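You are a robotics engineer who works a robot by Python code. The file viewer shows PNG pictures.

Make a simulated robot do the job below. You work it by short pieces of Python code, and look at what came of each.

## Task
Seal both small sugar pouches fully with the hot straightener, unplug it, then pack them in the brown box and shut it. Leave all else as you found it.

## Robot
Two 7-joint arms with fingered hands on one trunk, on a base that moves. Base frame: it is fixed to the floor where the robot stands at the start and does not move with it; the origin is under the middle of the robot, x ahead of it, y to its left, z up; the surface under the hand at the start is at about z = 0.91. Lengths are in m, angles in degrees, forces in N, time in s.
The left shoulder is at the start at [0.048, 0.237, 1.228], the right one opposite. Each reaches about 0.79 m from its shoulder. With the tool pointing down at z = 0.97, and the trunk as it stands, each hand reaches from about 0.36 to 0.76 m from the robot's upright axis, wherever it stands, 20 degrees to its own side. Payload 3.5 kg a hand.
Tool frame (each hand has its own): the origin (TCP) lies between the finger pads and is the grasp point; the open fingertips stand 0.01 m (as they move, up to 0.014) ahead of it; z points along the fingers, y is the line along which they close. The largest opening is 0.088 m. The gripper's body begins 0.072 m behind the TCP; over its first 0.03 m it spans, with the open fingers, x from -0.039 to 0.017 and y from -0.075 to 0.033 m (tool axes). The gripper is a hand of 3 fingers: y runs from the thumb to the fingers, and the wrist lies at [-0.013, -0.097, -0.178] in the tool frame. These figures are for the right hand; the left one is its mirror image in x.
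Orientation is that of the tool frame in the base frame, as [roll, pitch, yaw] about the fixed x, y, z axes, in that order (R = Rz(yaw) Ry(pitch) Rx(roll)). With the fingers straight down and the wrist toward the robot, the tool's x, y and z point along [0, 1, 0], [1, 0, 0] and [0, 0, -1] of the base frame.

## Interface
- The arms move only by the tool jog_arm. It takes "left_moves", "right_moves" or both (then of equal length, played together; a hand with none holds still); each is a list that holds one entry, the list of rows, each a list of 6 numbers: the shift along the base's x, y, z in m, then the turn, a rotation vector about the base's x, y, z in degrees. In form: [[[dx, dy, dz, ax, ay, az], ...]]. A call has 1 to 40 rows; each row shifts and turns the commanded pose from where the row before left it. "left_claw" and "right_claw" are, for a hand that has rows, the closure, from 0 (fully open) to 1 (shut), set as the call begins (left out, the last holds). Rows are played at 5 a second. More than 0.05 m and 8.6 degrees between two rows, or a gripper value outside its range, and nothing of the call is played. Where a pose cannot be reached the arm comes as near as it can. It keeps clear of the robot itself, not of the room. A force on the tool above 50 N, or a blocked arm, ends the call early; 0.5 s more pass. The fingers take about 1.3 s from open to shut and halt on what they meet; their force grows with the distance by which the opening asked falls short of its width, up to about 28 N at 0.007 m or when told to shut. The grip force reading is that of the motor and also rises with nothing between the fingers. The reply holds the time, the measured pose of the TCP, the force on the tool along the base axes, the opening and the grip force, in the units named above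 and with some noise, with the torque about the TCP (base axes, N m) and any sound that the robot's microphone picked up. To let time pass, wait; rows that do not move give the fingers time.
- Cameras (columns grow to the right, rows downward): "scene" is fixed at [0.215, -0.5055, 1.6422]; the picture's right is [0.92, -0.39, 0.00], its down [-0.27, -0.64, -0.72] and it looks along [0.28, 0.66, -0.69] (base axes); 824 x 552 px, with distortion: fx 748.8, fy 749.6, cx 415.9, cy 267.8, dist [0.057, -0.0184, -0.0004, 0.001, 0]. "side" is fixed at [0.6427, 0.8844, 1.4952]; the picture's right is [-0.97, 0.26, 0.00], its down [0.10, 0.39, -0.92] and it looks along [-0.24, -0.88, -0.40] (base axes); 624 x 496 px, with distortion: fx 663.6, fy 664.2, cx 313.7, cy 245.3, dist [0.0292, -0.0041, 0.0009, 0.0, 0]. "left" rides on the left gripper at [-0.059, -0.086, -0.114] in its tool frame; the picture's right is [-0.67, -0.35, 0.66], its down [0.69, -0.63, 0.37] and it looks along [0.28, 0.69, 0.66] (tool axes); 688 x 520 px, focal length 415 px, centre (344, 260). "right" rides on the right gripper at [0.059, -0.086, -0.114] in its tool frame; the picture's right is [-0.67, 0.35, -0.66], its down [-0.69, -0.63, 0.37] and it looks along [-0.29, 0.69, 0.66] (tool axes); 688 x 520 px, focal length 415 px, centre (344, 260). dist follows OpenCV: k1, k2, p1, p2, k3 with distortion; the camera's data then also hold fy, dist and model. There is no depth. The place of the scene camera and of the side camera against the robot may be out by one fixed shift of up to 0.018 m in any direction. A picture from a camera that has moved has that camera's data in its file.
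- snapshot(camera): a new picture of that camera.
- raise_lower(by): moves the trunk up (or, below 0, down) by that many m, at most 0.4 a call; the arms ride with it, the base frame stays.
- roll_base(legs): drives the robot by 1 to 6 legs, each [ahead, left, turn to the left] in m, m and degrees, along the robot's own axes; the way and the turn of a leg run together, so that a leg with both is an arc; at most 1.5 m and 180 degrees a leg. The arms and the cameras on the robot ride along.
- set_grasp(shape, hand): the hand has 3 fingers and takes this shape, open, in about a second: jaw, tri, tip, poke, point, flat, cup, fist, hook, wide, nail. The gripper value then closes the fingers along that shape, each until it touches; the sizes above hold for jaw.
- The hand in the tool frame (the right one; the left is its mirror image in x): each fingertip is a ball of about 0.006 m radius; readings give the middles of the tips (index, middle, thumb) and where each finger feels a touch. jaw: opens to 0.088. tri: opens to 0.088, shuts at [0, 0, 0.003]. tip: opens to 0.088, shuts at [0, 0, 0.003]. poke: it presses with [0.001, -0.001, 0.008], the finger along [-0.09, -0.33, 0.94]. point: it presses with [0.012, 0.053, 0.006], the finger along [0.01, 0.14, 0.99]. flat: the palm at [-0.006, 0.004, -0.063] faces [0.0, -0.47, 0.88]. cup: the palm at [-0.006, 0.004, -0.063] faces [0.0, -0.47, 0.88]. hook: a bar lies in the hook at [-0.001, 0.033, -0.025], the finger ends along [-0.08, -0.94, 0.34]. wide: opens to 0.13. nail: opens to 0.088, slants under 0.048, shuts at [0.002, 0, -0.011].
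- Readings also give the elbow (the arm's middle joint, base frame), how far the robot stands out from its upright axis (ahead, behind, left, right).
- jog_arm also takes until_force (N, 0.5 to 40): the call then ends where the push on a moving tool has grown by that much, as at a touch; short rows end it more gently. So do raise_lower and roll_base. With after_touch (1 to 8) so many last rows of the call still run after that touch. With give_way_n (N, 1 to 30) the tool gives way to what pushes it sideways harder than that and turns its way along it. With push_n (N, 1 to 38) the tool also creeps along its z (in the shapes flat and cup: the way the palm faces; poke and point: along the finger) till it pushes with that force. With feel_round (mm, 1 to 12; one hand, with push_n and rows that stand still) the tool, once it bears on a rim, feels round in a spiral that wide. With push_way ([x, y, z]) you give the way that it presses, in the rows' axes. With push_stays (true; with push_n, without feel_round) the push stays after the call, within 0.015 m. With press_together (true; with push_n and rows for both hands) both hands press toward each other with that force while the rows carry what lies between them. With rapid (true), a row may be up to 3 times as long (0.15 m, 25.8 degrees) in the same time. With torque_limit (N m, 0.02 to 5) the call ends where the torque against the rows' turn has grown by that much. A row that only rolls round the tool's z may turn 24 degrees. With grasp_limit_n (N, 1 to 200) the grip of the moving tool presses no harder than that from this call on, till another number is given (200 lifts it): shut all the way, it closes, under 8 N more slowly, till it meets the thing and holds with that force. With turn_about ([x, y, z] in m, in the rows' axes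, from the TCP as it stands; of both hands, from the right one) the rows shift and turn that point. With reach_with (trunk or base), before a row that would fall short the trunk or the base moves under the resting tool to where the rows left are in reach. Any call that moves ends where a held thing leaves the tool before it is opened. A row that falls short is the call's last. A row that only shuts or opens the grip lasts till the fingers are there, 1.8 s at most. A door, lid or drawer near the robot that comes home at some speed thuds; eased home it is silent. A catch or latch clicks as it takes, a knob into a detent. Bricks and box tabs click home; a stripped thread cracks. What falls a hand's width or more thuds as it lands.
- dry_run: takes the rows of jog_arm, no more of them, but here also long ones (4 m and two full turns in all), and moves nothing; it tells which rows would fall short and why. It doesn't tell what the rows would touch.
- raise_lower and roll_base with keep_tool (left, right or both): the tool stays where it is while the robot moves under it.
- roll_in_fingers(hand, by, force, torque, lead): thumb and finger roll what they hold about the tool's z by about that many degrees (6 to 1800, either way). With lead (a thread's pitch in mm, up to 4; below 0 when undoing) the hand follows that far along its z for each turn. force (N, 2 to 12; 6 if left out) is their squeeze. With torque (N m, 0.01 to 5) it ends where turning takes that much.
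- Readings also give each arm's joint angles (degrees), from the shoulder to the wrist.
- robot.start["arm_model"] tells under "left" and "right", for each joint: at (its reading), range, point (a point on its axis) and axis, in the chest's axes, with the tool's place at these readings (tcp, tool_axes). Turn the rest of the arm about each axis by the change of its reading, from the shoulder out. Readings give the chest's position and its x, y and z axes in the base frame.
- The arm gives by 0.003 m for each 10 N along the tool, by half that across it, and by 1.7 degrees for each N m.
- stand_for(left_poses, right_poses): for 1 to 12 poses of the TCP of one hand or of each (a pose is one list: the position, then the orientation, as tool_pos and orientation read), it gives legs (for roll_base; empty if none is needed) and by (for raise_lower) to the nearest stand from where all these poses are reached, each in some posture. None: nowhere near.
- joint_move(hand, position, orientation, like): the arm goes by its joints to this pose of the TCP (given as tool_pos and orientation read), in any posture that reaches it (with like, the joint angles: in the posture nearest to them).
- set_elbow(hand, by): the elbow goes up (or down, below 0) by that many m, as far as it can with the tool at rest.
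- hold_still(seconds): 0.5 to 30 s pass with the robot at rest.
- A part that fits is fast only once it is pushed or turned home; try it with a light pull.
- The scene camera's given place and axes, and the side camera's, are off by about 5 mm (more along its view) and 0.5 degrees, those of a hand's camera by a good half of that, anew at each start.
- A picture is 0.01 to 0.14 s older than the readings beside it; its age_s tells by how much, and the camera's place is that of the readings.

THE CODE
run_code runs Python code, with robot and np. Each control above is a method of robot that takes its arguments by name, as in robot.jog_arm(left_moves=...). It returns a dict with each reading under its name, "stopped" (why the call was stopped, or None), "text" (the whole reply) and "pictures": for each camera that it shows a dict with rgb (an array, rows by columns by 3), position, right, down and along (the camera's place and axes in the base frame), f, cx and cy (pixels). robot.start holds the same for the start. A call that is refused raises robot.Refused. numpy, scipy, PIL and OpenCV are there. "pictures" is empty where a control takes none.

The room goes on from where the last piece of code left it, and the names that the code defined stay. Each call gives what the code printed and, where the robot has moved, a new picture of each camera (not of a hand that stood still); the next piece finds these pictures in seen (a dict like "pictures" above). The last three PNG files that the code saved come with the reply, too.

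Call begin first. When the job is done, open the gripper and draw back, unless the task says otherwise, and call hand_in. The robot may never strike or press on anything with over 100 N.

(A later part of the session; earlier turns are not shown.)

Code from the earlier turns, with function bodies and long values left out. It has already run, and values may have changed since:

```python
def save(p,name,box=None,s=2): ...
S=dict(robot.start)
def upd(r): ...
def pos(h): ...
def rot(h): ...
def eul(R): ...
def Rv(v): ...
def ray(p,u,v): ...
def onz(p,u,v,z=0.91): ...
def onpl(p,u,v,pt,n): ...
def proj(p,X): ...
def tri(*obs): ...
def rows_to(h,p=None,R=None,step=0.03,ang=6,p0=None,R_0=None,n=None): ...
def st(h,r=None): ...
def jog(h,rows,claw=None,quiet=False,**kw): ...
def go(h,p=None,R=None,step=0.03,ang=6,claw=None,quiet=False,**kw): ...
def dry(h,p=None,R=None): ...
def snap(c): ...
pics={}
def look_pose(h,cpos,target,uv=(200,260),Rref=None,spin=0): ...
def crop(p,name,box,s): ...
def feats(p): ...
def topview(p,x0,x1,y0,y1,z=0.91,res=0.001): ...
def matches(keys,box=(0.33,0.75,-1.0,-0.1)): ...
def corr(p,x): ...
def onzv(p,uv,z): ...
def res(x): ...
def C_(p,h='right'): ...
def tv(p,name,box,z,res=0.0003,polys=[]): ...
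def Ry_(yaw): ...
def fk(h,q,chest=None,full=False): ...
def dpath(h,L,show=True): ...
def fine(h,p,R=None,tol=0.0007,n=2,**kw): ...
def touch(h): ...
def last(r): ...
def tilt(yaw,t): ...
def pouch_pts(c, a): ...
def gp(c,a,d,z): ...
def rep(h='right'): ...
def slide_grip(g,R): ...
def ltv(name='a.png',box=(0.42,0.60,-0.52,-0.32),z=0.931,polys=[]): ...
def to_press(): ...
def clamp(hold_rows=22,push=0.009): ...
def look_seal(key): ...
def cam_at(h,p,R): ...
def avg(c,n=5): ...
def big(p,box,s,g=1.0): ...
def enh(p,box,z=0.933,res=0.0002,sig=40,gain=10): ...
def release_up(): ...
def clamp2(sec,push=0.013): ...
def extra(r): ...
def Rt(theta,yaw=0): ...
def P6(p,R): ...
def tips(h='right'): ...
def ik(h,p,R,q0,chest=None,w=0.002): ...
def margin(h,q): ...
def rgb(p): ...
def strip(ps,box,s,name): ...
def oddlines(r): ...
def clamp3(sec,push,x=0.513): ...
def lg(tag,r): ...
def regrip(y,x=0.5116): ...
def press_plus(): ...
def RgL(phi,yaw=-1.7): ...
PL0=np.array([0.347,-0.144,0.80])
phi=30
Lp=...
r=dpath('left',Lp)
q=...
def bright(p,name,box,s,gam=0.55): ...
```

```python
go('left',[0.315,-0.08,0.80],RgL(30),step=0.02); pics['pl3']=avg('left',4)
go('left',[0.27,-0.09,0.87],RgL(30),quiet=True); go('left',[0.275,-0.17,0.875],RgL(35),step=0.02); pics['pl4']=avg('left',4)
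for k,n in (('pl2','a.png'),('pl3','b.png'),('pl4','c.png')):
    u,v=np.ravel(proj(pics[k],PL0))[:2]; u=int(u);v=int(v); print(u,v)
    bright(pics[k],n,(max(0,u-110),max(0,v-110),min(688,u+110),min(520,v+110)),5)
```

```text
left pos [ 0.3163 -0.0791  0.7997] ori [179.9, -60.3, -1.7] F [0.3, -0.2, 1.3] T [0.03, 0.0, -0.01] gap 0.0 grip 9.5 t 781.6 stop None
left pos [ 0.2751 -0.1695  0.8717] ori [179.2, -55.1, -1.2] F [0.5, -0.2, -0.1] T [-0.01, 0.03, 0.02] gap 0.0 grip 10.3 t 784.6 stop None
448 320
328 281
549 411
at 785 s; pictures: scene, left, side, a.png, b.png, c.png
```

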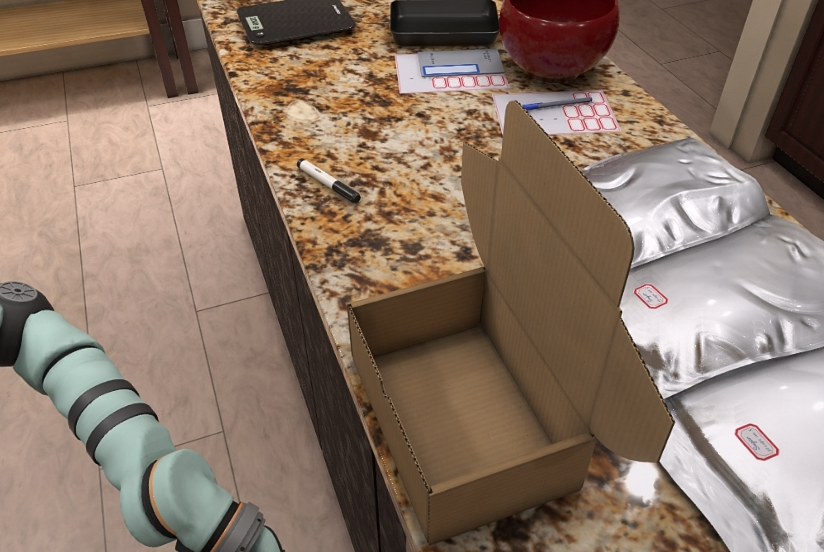

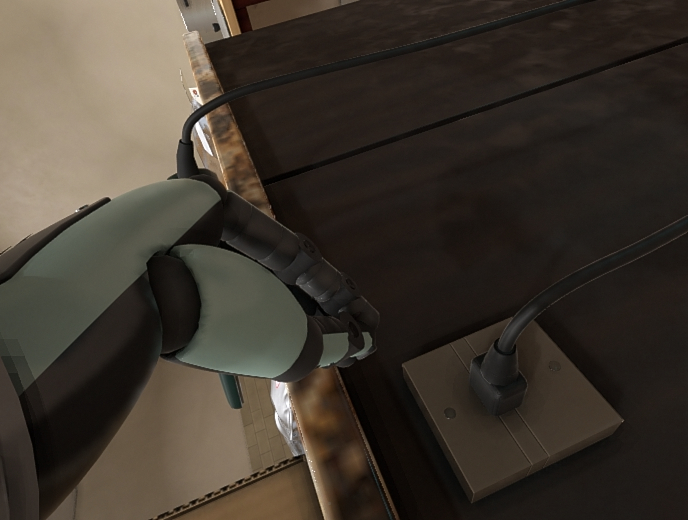

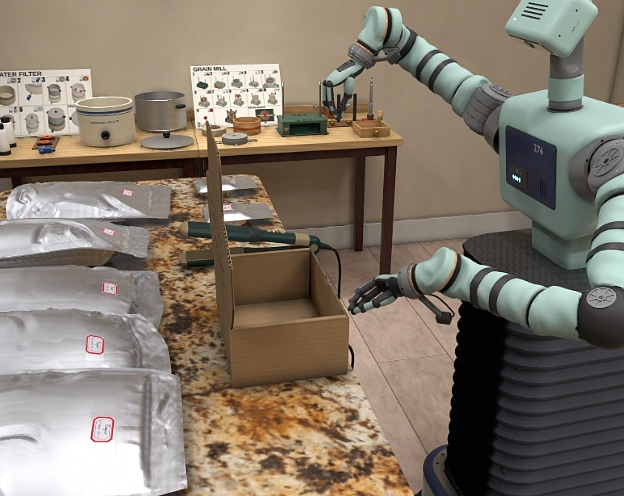

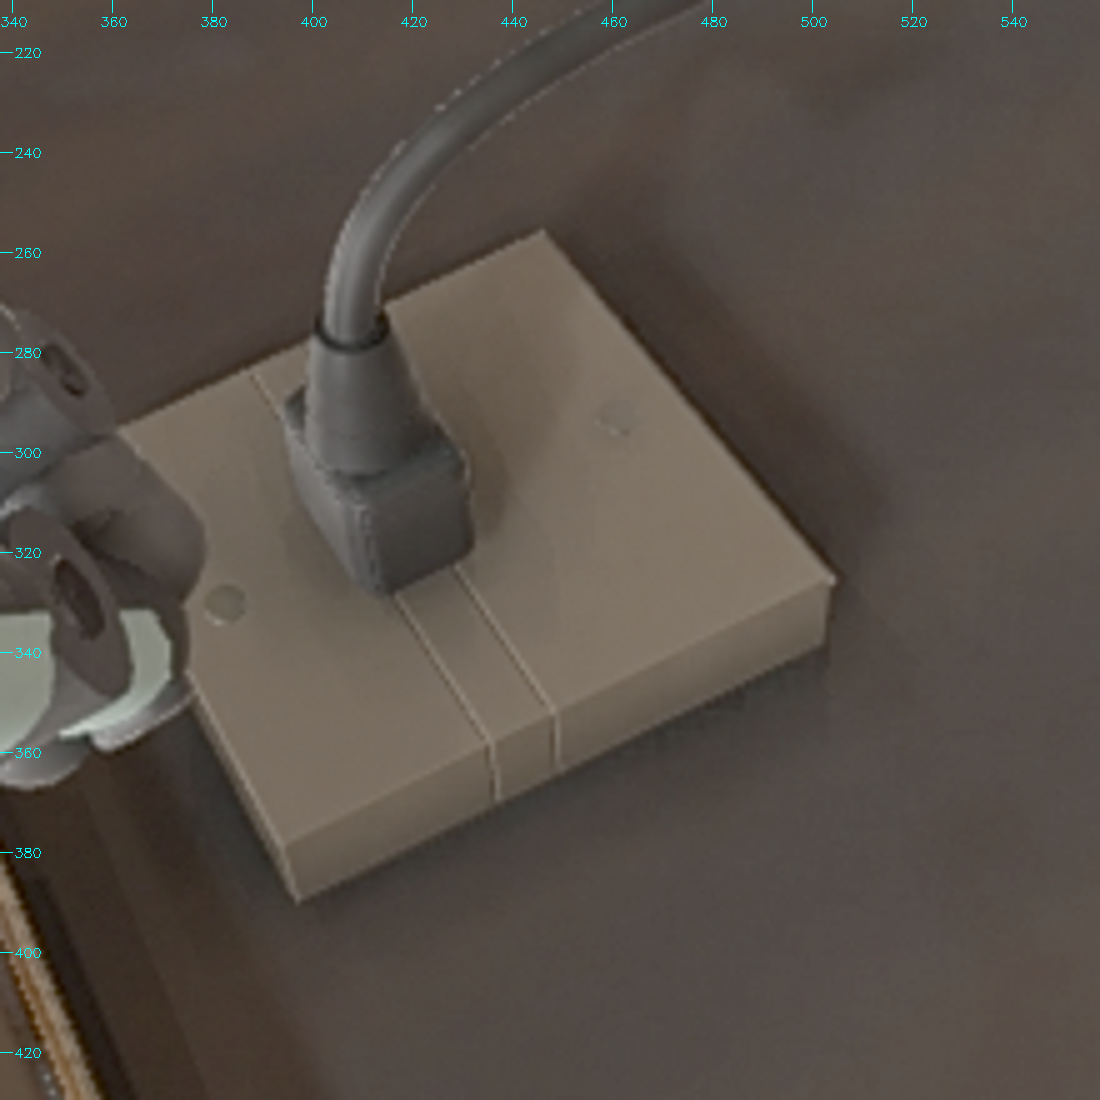

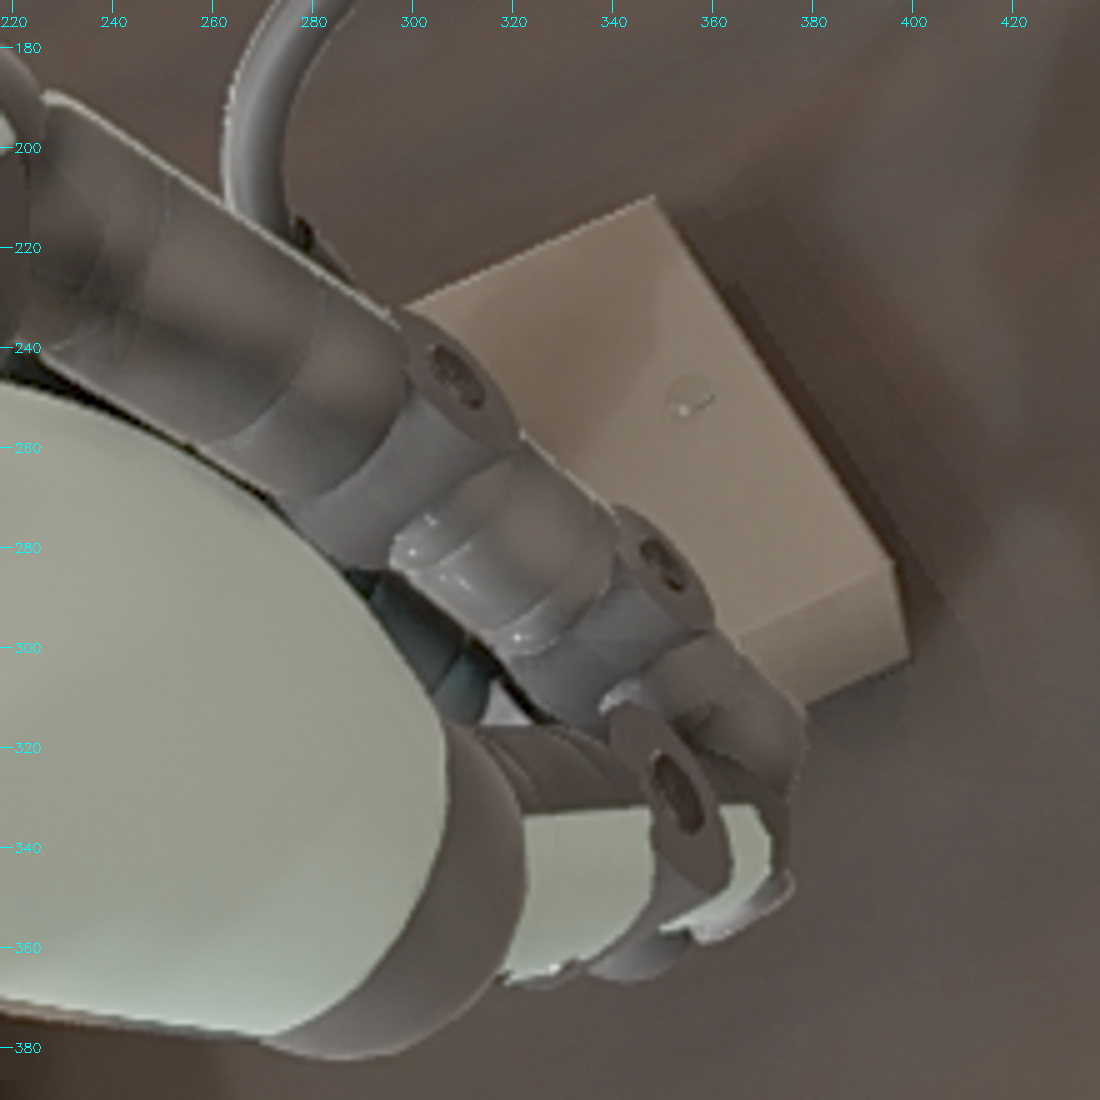

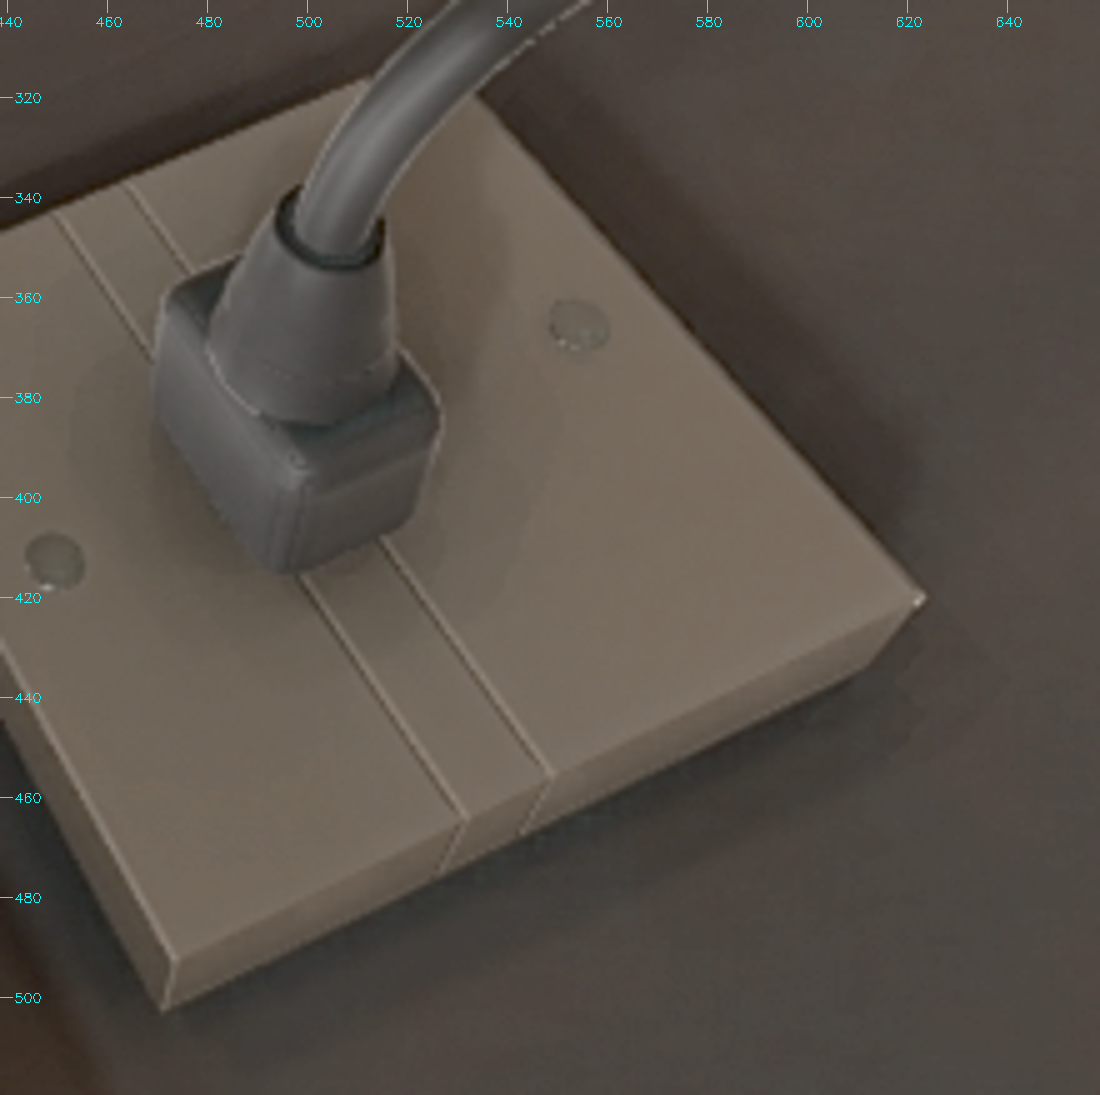

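```python
A,B,Cc=pics['pl2'],pics['pl3'],pics['pl4']
F={'screw_up':[(A,382.6,330.4),(Cc,449.4,412.6)],
'screw_lo':[(A,460.2,293.4),(B,355.6,249.4),(Cc,554.2,365.4)],
'corner_lo_left':[(A,504,325.4),(B,396,283.2),(Cc,623,420.2)],
'corner_lo_right':[(A,446.2,255.6),(B,348.2,210)],
'corner_up_left':[(A,395.4,379),(Cc,473.6,492.4)],
'back_lo_left':[(A,502.4,338.6),(B,399.2,301.8),(Cc,612,434)],
'relief_end':[(A,408,274.6),(Cc,504.4,346)],
'plug_top_left_front':[(A,409,310.5),(Cc,498.5,394.5)],
'plug_bot_left_front':[(A,429.5,301.5),(Cc,525.5,383.5)],
'plug_top_right_front':[(A,395.3,290.5),(Cc,472,361)],
'plug_top_left_base':[(A,414.5,328),(Cc,495.5,414.5)]}
PF={}
for k,v in F.items():
    X,e=tri(*v); PF[k]=X; print(k,np.round(X,4),e)
```

```text
screw_up [ 0.3572 -0.1663  0.8386] [0.0003, 0.0003]
screw_lo [ 0.3555 -0.1658  0.7779] [0.0012, 0.0009, 0.0002]
corner_lo_left [ 0.3574 -0.1307  0.7685] [0.0009, 0.0011, 0.0003]
corner_lo_right [ 0.3537 -0.2005  0.7687] [0.0007, 0.0007]
corner_up_left [ 0.3615 -0.1317  0.8465] [0.0, 0.0]
back_lo_left [ 0.3734 -0.1312  0.769 ] [0.0008, 0.0008, 0.0001]
relief_end [ 0.3124 -0.1641  0.8135] [0.0002, 0.0002]
plug_top_left_front [ 0.3337 -0.1549  0.8207] [0.0003, 0.0003]
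plug_bot_left_front [ 0.3347 -0.155   0.8063] [0.0, 0.0]
plug_top_right_front [ 0.3358 -0.1758  0.8207] [0.0001, 0.0001]
plug_top_left_base [ 0.3554 -0.1557  0.8195] [0.0001, 0.0001]
at 785 s; pictures: none, as the robot has not moved
```

```python
Rg=RgL(35,-2.0); PG=np.array([0.3405,-0.1655,0.8135])
jog('left',[[0]*6]*4,claw=0.42,grasp_limit_n=200,quiet=True)
go('left',PG-Rg[:,2]*0.055,Rg,step=0.015); fine('left',PG-Rg[:,2]*0.055,Rg)
r=go('left',PG,Rg,step=0.005,until_force=3)
if not r['stopped']: fine('left',PG,Rg,until_force=3)
print(tips('left'))
pl=avg('left',3); bright(pl,'a.png',(250,200,480,440),4)
```

```text
left pos [ 0.296  -0.1633  0.8457] ori [-179.9, -55.3, -2.0] F [-0.4, 0.3, -0.2] T [0.0, 0.01, 0.01] gap 0.0495 grip 0.1 t 787.5 stop None
left pos [ 0.2952 -0.1611  0.8462] ori [-179.7, -55.0, -2.6] F [-0.1, -1.0, -0.7] T [-0.01, -0.01, 0.03] gap 0.0495 grip 0.1 t 788.5 stop None
left pos [ 0.3407 -0.1677  0.8128] ori [179.7, -55.1, -1.8] F [0.4, 0.2, 0.1] T [-0.01, 0.0, -0.01] gap 0.0495 grip 0.1 t 791.3 stop None
left pos [ 0.3407 -0.1659  0.8138] ori [179.9, -55.1, -2.0] F [-0.2, -1.0, -0.2] T [0.01, 0.01, 0.01] gap 0.0506 grip 0.1 t 792.1 stop None
[[ 0.3393 -0.1984  0.8081]
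 [ 0.3487 -0.1988  0.8204]
 [ 0.3438 -0.1342  0.813 ]]
at 792 s; pictures: scene, left, side, a.png
```

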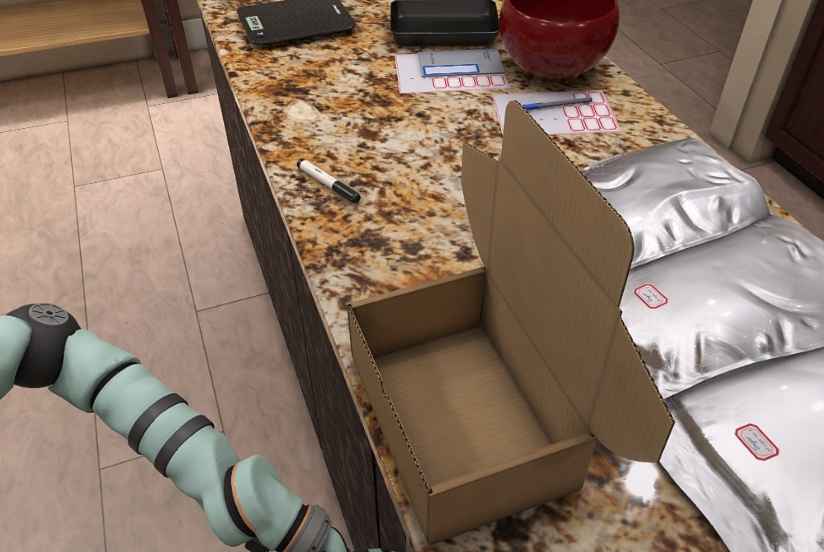

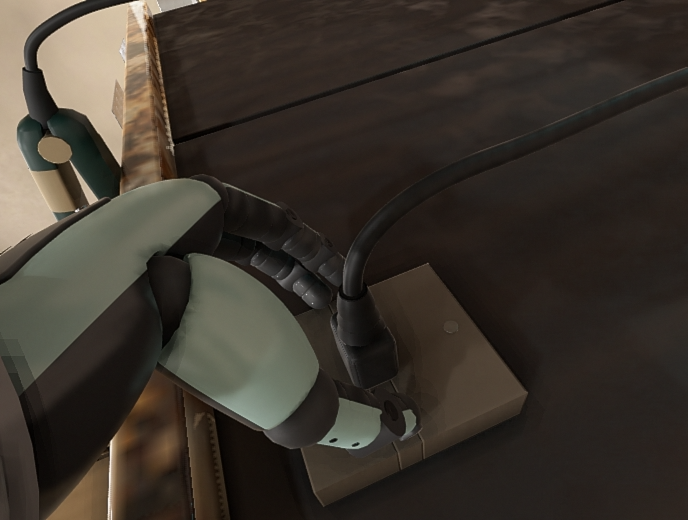

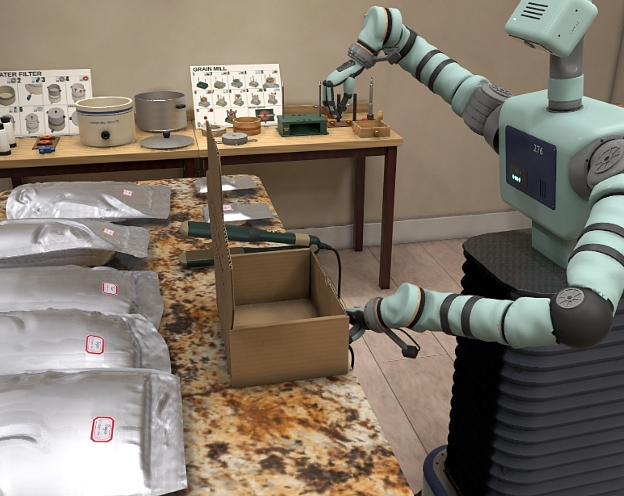

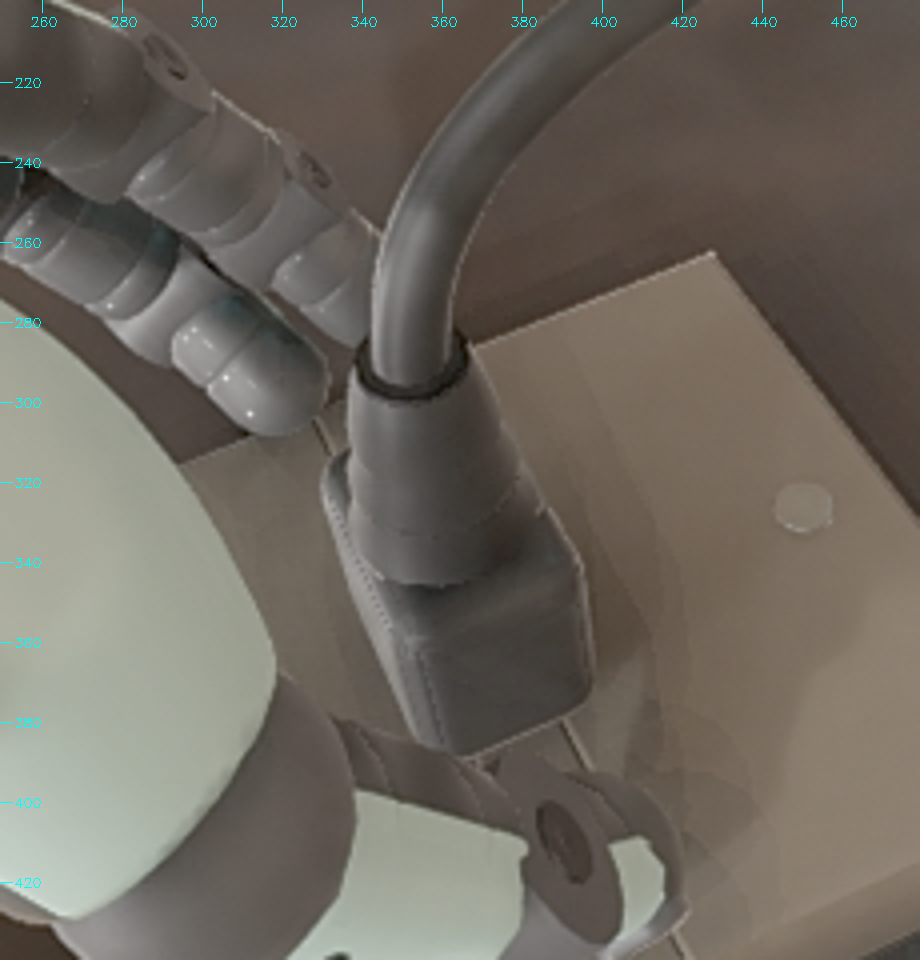

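```python
r=jog('left',[[0]*6]*6,claw=1.0,grasp_limit_n=200)
print([ (k,S[k]) for k in S if k.startswith('left_') and ('touch' in k or 'tip' in k)])
print(tips('left'))
pl=avg('left',3); bright(pl,'a.png',(250,200,480,440),4)
```

```text
left pos [ 0.3405 -0.1629  0.8137] ori [179.7, -55.2, -1.6] F [0.4, 4.6, 0.5] T [-0.08, -0.01, 0.06] gap 0.0197 grip 27.8 t 795.1 stop None
[('left_fingertips', [[-0.0061, 0.0144, 0.0037], [0.0093, 0.0175, 0.0004], [0.0008, -0.016, 0.0024]]), ('left_touch', [[-0.0062, 0.0114, 0.0031], None, [-0.0006, -0.011, 0.0017]])]
[[ 0.3396 -0.1773  0.8066]
 [ 0.3456 -0.1806  0.8212]
 [ 0.3434 -0.147   0.8129]]
at 795 s; pictures: scene, left, side, a.png
```

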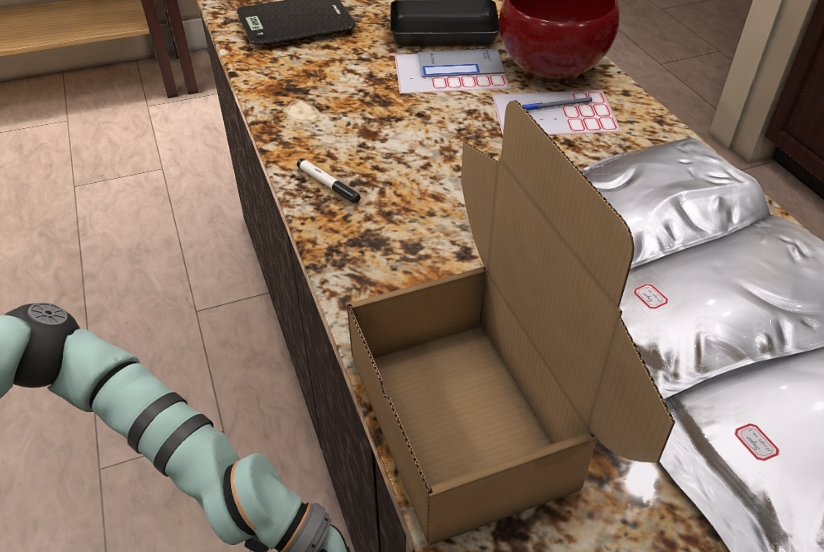

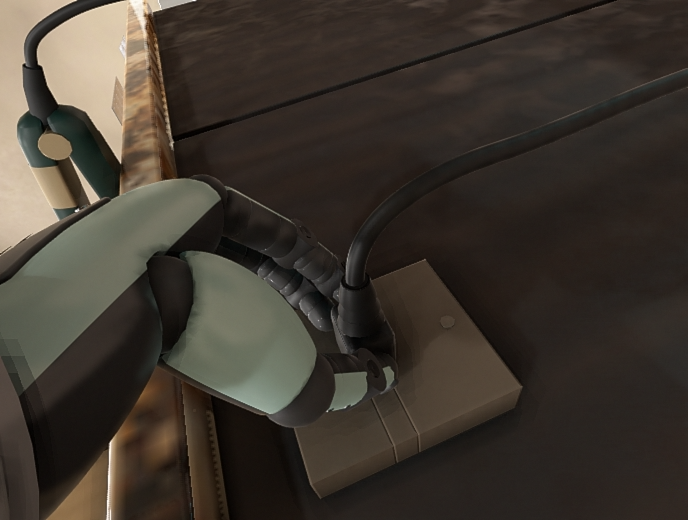

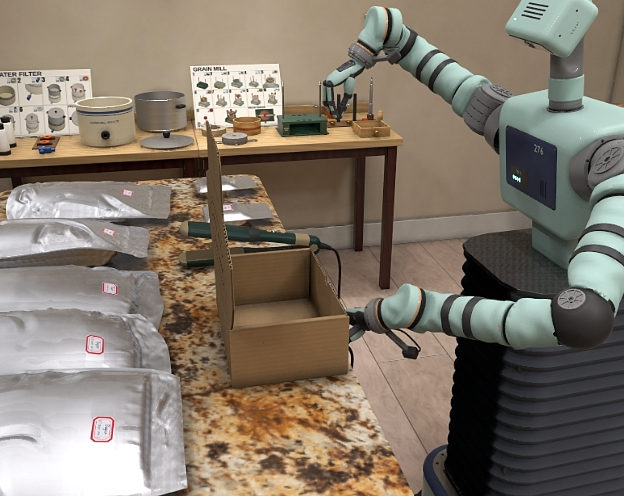

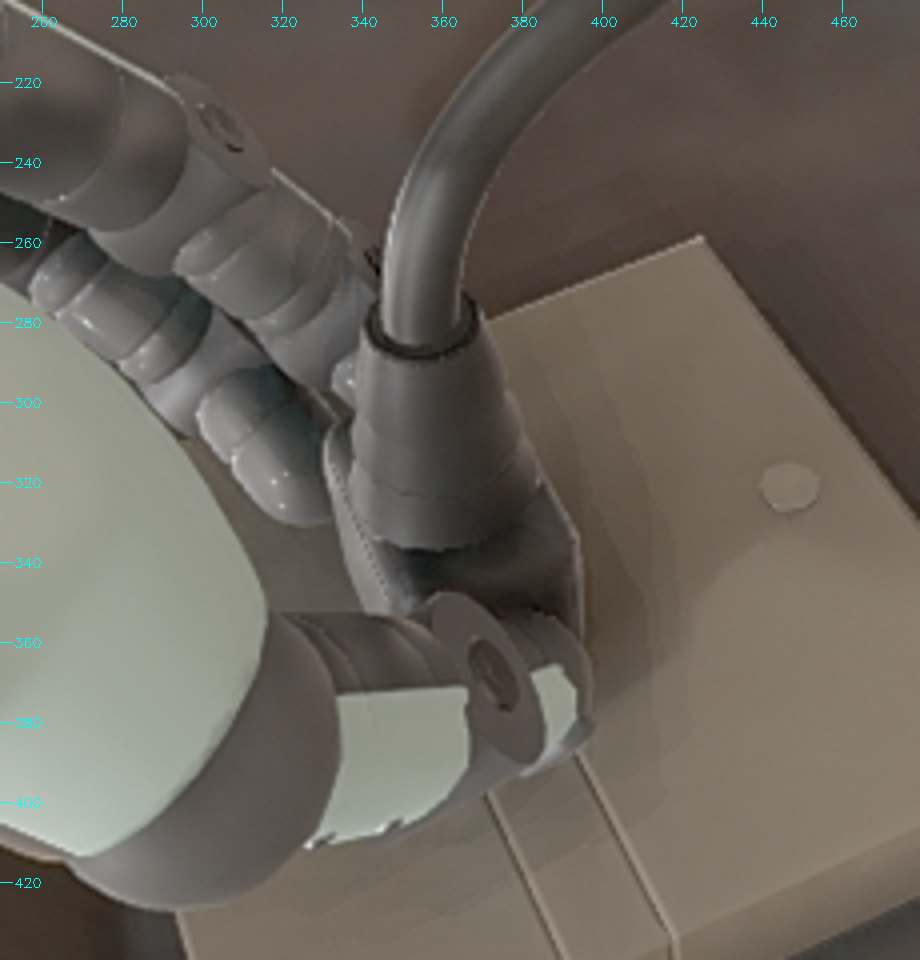

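```python
jog('left',[[0]*6]*3,claw=0.45,quiet=True)
go('left',PG-Rg[:,2]*0.02,Rg,step=0.01,quiet=True)
upd(robot.set_grasp(shape='tip',hand='left'))
jog('left',[[0]*6]*3,claw=0.5,quiet=True)
print(S['left_fingertips'])
PG=np.array([0.3425,-0.1635,0.815])
r=go('left',PG,Rg,step=0.005,until_force=3)
if not r['stopped']: fine('left',PG,Rg,until_force=3)
print(tips('left'))
r=jog('left',[[0]*6]*6,claw=1.0,grasp_limit_n=200)
print([ (k,S[k]) for k in S if k.startswith('left_') and ('touch' in k or 'tip' in k)])
print(tips('left'))
pl=avg('left',3); bright(pl,'a.png',(250,200,480,440),4)
```

```text
[[0.0005, 0.0263, 0.0024], [0.0073, -0.0033, -0.0392], [-0.0002, -0.0287, 0.0019]]
left pos [ 0.3426 -0.1644  0.8143] ori [179.6, -55.1, -2.0] F [0.4, 0.8, 0.1] T [-0.01, -0.02, 0.02] gap 0.043 grip 0.0 t 802.5 stop None
left pos [ 0.3426 -0.1631  0.8155] ori [179.8, -55.0, -1.5] F [0.2, 0.0, 0.1] T [-0.03, 0.0, -0.02] gap 0.043 grip 0.0 t 804.0 stop None
[[ 0.344  -0.1911  0.814 ]
 [ 0.3148 -0.1589  0.844 ]
 [ 0.3449 -0.1345  0.8142]]
left pos [ 0.3421 -0.1637  0.8139] ori [179.9, -55.0, -1.7] F [0.0, 1.9, 0.5] T [0.06, -0.04, -0.03] gap 0.017 grip 28.3 t 807.0 stop None
[('left_fingertips', [[-0.0005, 0.0135, 0.0039], [0.0074, -0.0021, -0.0493], [-0.0003, -0.0162, 0.0017]]), ('left_touch', [[0.0005, 0.0115, 0.0026], None, [0.0003, -0.013, 0.0018]])]
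[[ 0.3446 -0.1773  0.8113]
 [ 0.306  -0.1604  0.8482]
 [ 0.3438 -0.1475  0.8127]]
at 807 s; pictures: scene, side, a.png
```

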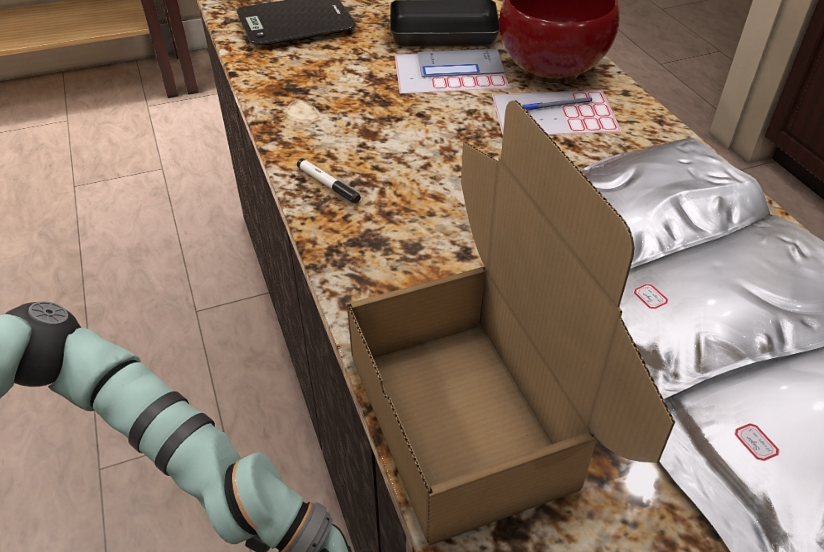

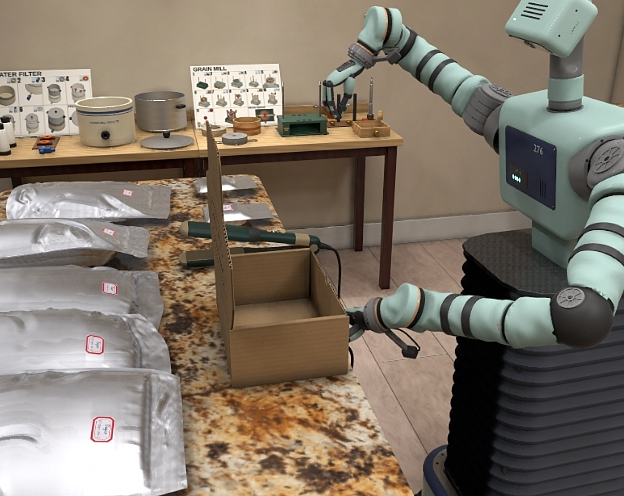

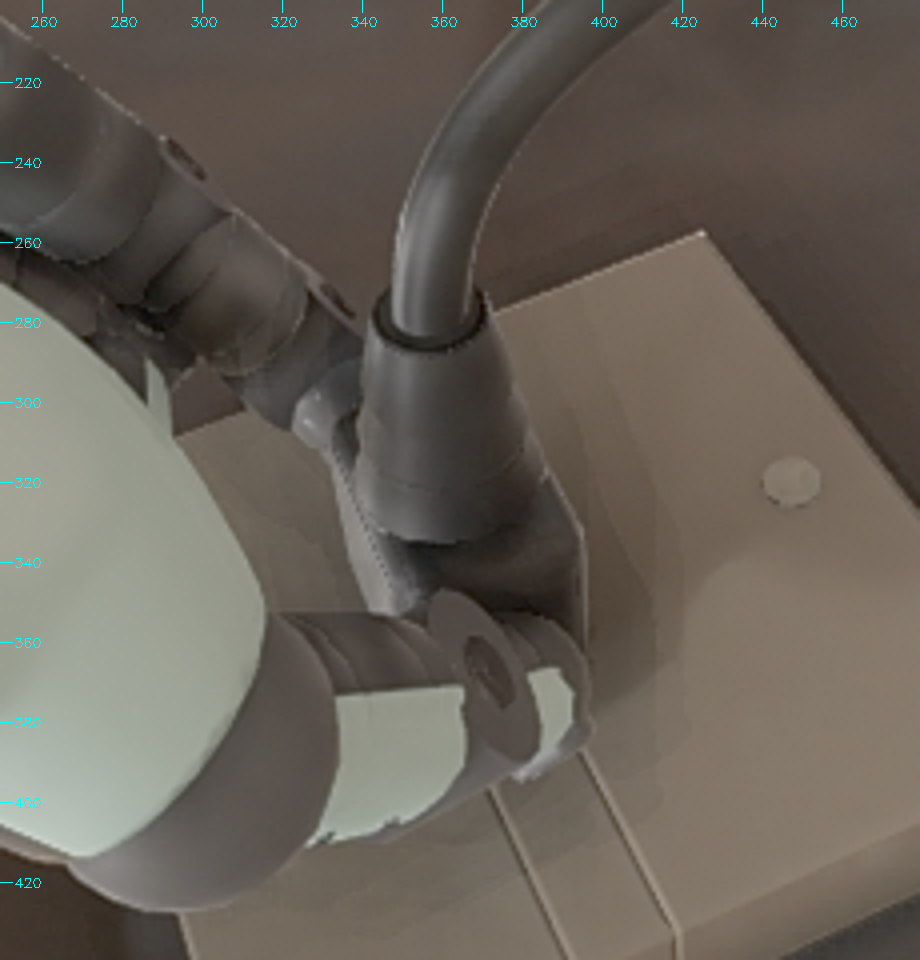

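```python
for i in range(6):
    r=jog('left',[[-0.002,0.00007,0,0,0,0]]*2)
    print('  ',S['left_touch'],oddlines(r))
    if r['stopped'] or S['left_wrist_force'][0]>30: break
pl=avg('left',3); bright(pl,'a.png',(250,200,480,440),4)
crop(snap('right'),'b.png',(60,100,300,280),4)
```

```text
left pos [ 0.3409 -0.1636  0.8137] ori [179.8, -55.0, -1.6] F [7.3, -0.3, -0.8] T [0.01, -0.03, -0.04] gap 0.0164 grip 28.2 t 807.7 stop None
   [[0.0003, 0.0117, 0.0029], None, [0.0007, -0.0118, 0.0018]] []
left pos [ 0.3396 -0.1631  0.8143] ori [179.8, -55.0, -1.4] F [14.4, -0.6, 0.6] T [0.02, 0.04, -0.01] gap 0.0157 grip 28.0 t 808.3 stop None
   [[0.0002, 0.0111, 0.0031], None, [0.0014, -0.0128, 0.003]] []
left pos [ 0.3298 -0.1638  0.8145] ori [179.7, -54.9, -1.9] F [-0.7, -0.9, -0.3] T [0.0, -0.01, -0.05] gap 0.0158 grip 28.0 t 810.0 stop None
   [[0.0005, 0.0122, 0.0037], None, [-0.002, -0.0118, 0.0028]] ['heard: pop']
left pos [ 0.3238 -0.1641  0.8154] ori [-180.0, -54.9, -2.1] F [0.4, 0.2, -0.6] T [-0.02, -0.02, 0.04] gap 0.016 grip 28.0 t 811.5 stop None
   [[0.0, 0.012, 0.002], None, [-0.0001, -0.0115, 0.0016]] []
left pos [ 0.3218 -0.1629  0.8157] ori [179.9, -54.9, -2.1] F [0.7, 0.0, -0.1] T [0.04, -0.02, -0.02] gap 0.0161 grip 27.7 t 812.5 stop None
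   [[-0.0001, 0.0119, 0.0027], None, [0.0016, -0.0121, 0.0019]] []
left pos [ 0.3183 -0.1628  0.8142] ori [179.9, -54.9, -2.1] F [-0.8, 0.8, -0.5] T [-0.01, -0.02, 0.01] gap 0.0161 grip 27.4 t 813.1 stop None
   [[-0.0002, 0.0122, 0.0029], None, [0.0015, -0.0121, 0.0013]] []
at 813 s; pictures: scene, left, side, a.png, b.png
```

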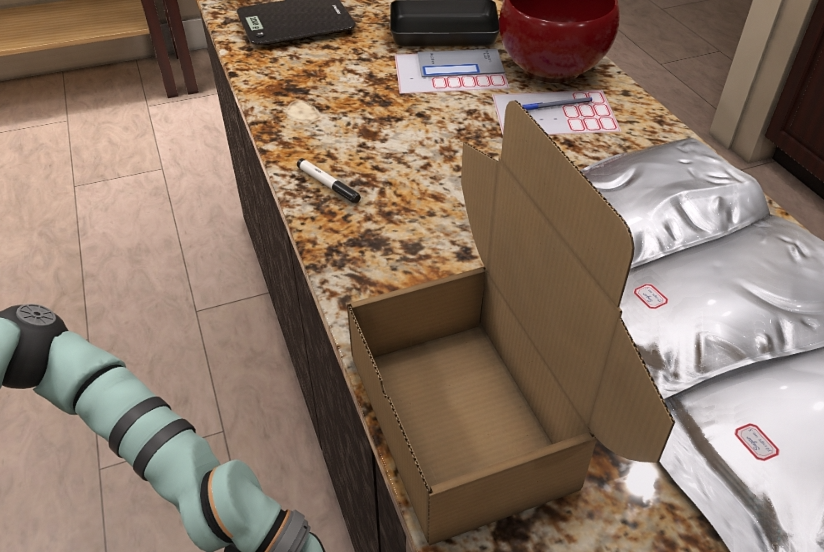

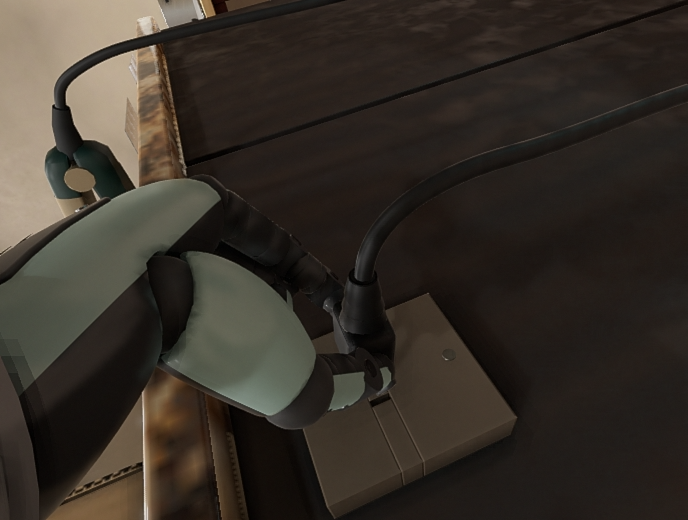

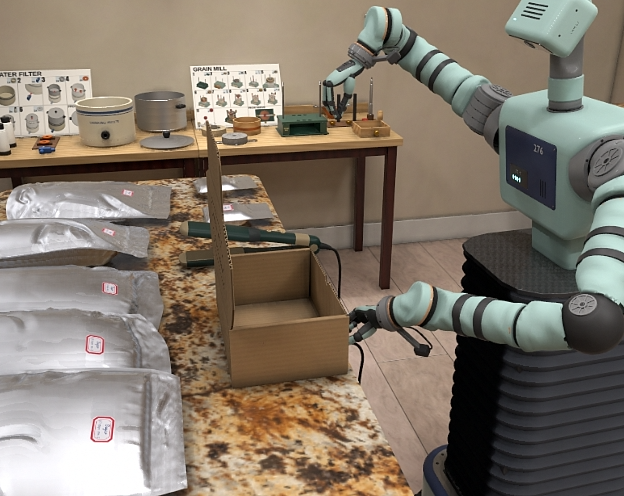

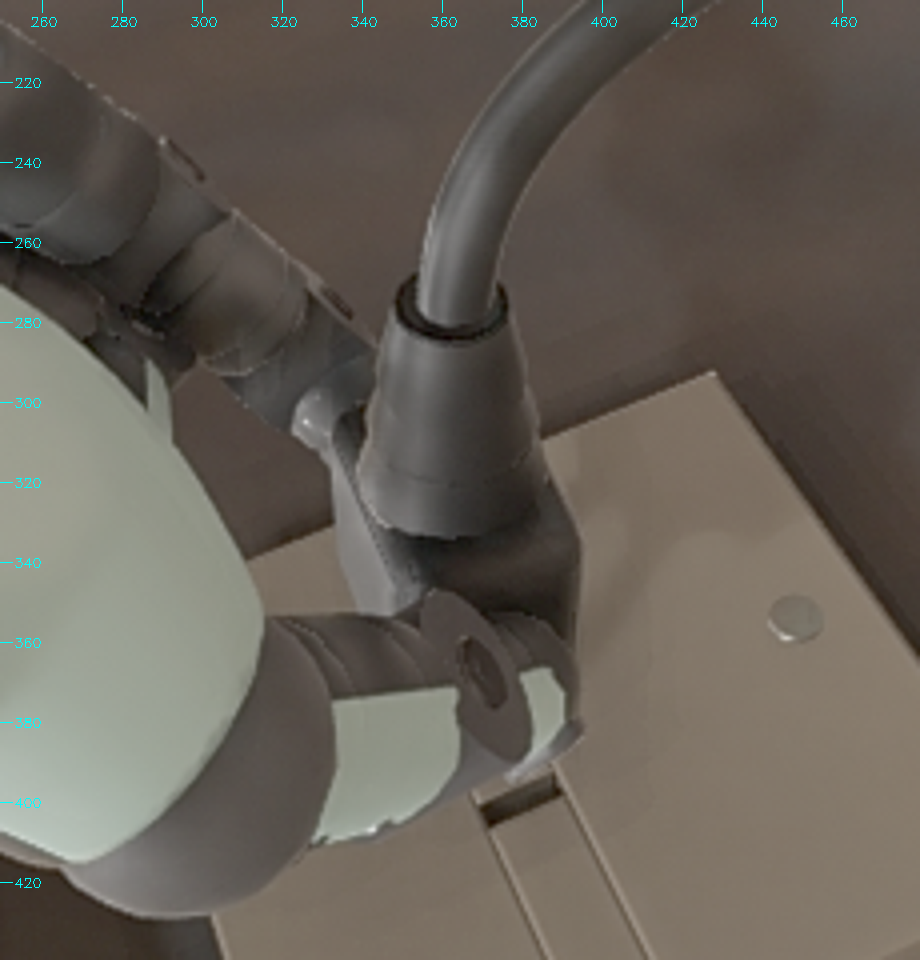

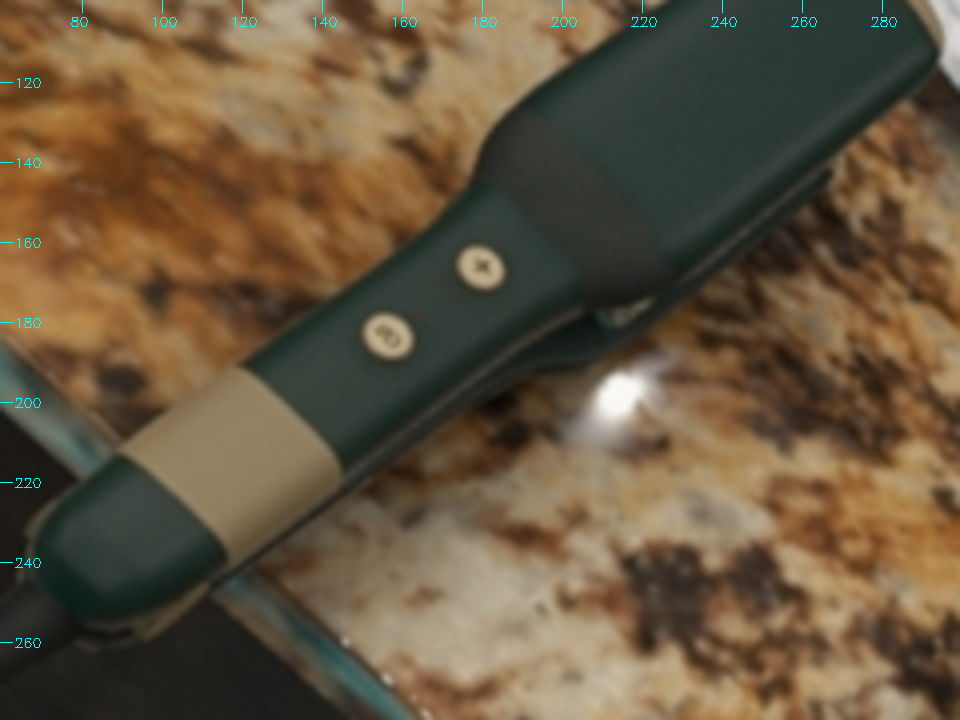

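```python
Lq=[([0.27,-0.165,0.82],RgL(35,-2)),([0.265,-0.25,0.93],RgL(40,5)),([0.29,-0.28,1.0],RgL(50,15)),([0.40,-0.285,1.0],RgL(58,20)),([0.48,-0.288,0.975],RgL(58,20)),([0.485,-0.288,0.922],RgL(58,20))]
r=dpath('left',Lq)
if r['text'].startswith('every'):
    for P_,R_ in Lq[:4]:
        r=go('left',P_,R_,step=0.012,ang=3)
        if r['stopped']: break
save(snap('right'),'a.png')
```

```text
6 every row is in reach
left pos [ 0.269  -0.1634  0.8197] ori [179.8, -54.9, -1.4] F [-0.5, 0.0, -0.6] T [-0.01, -0.05, -0.01] gap 0.016 grip 28.1 t 814.8 stop None
left pos [ 0.2658 -0.2515  0.9307] ori [-179.8, -50.2, 4.6] F [-0.1, 0.1, -1.0] T [-0.01, -0.04, -0.02] gap 0.016 grip 28.1 t 817.8 stop None
left pos [ 0.2883 -0.2802  1.0012] ori [179.9, -40.0, 15.0] F [-0.6, 0.5, -0.7] T [0.01, -0.02, 0.01] gap 0.0161 grip 28.1 t 819.7 stop None
left pos [ 0.4022 -0.2847  0.9998] ori [-179.6, -31.9, 19.8] F [0.5, -0.6, -0.7] T [0.03, 0.01, -0.02] gap 0.0166 grip 28.3 t 822.9 stop None
at 823 s; pictures: scene, left, side, a.png
```

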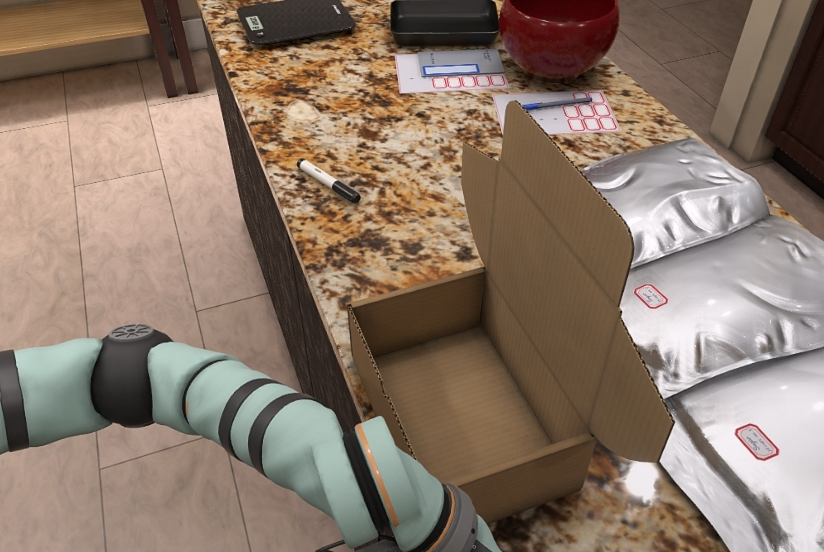

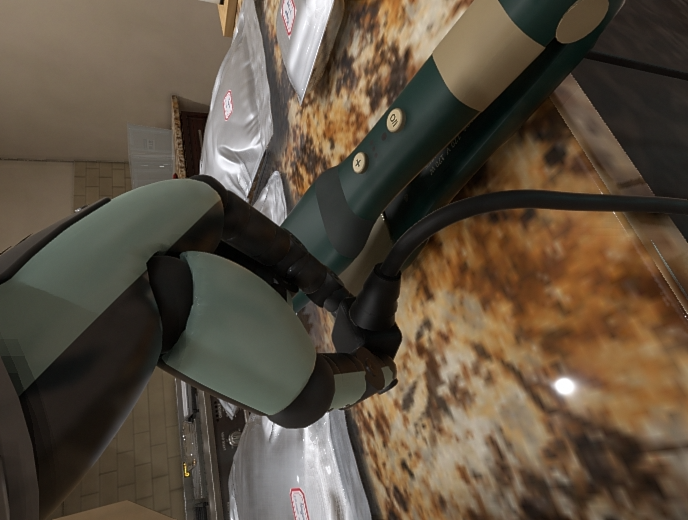

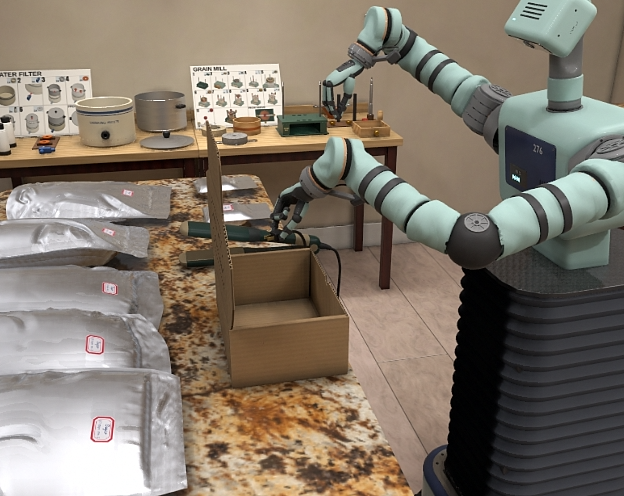

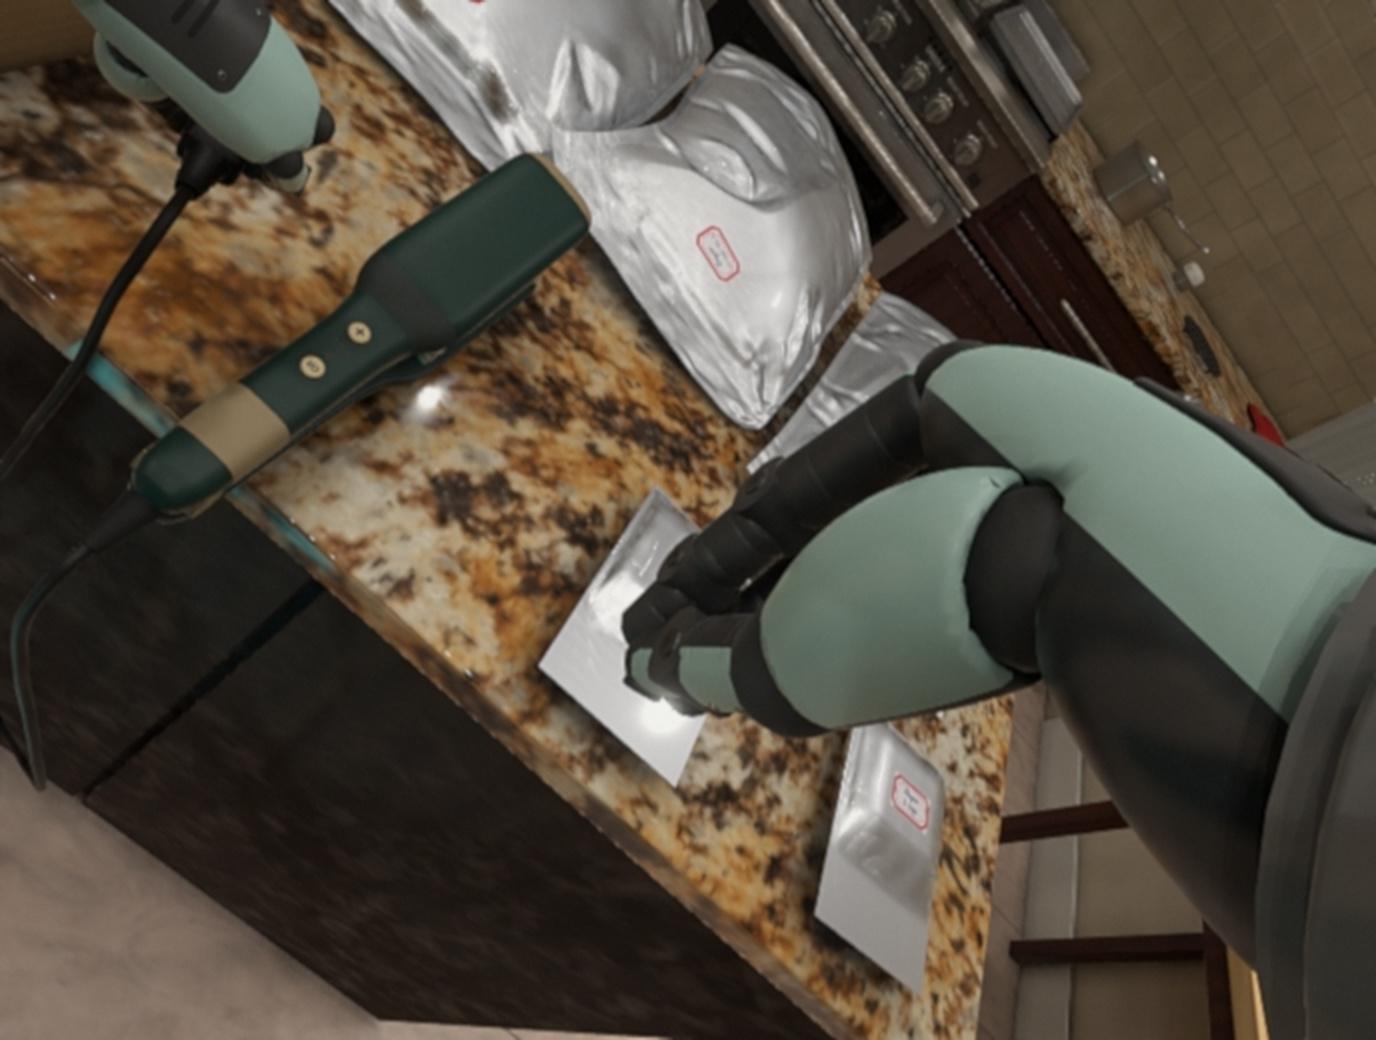

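```python
r=go('left',[0.47,-0.288,0.97],RgL(58,20),step=0.01,until_force=3)
if not r['stopped']: r=go('left',[0.50,-0.288,0.945],RgL(58,20),step=0.008,until_force=3)
print(np.round(fk('left',S['left_joint angles'],full=True)[2][3:],3))
```

```text
left pos [ 0.4692 -0.2874  0.9699] ori [179.8, -31.8, 20.1] F [-2.3, -0.4, -0.4] T [-0.02, 0.04, 0.01] gap 0.0168 grip 27.9 t 826.2 stop None
left pos [ 0.5006 -0.2874  0.9443] ori [179.9, -32.1, 20.0] F [-0.2, -0.3, 0.4] T [0.0, 0.04, -0.01] gap 0.0168 grip 28.8 t 828.5 stop None
[[ 0.141 -0.072  1.096]
 [ 0.23  -0.108  1.088]
 [ 0.386 -0.223  1.104]
 [ 0.42  -0.246  1.067]]
at 829 s; pictures: scene, left, side
```

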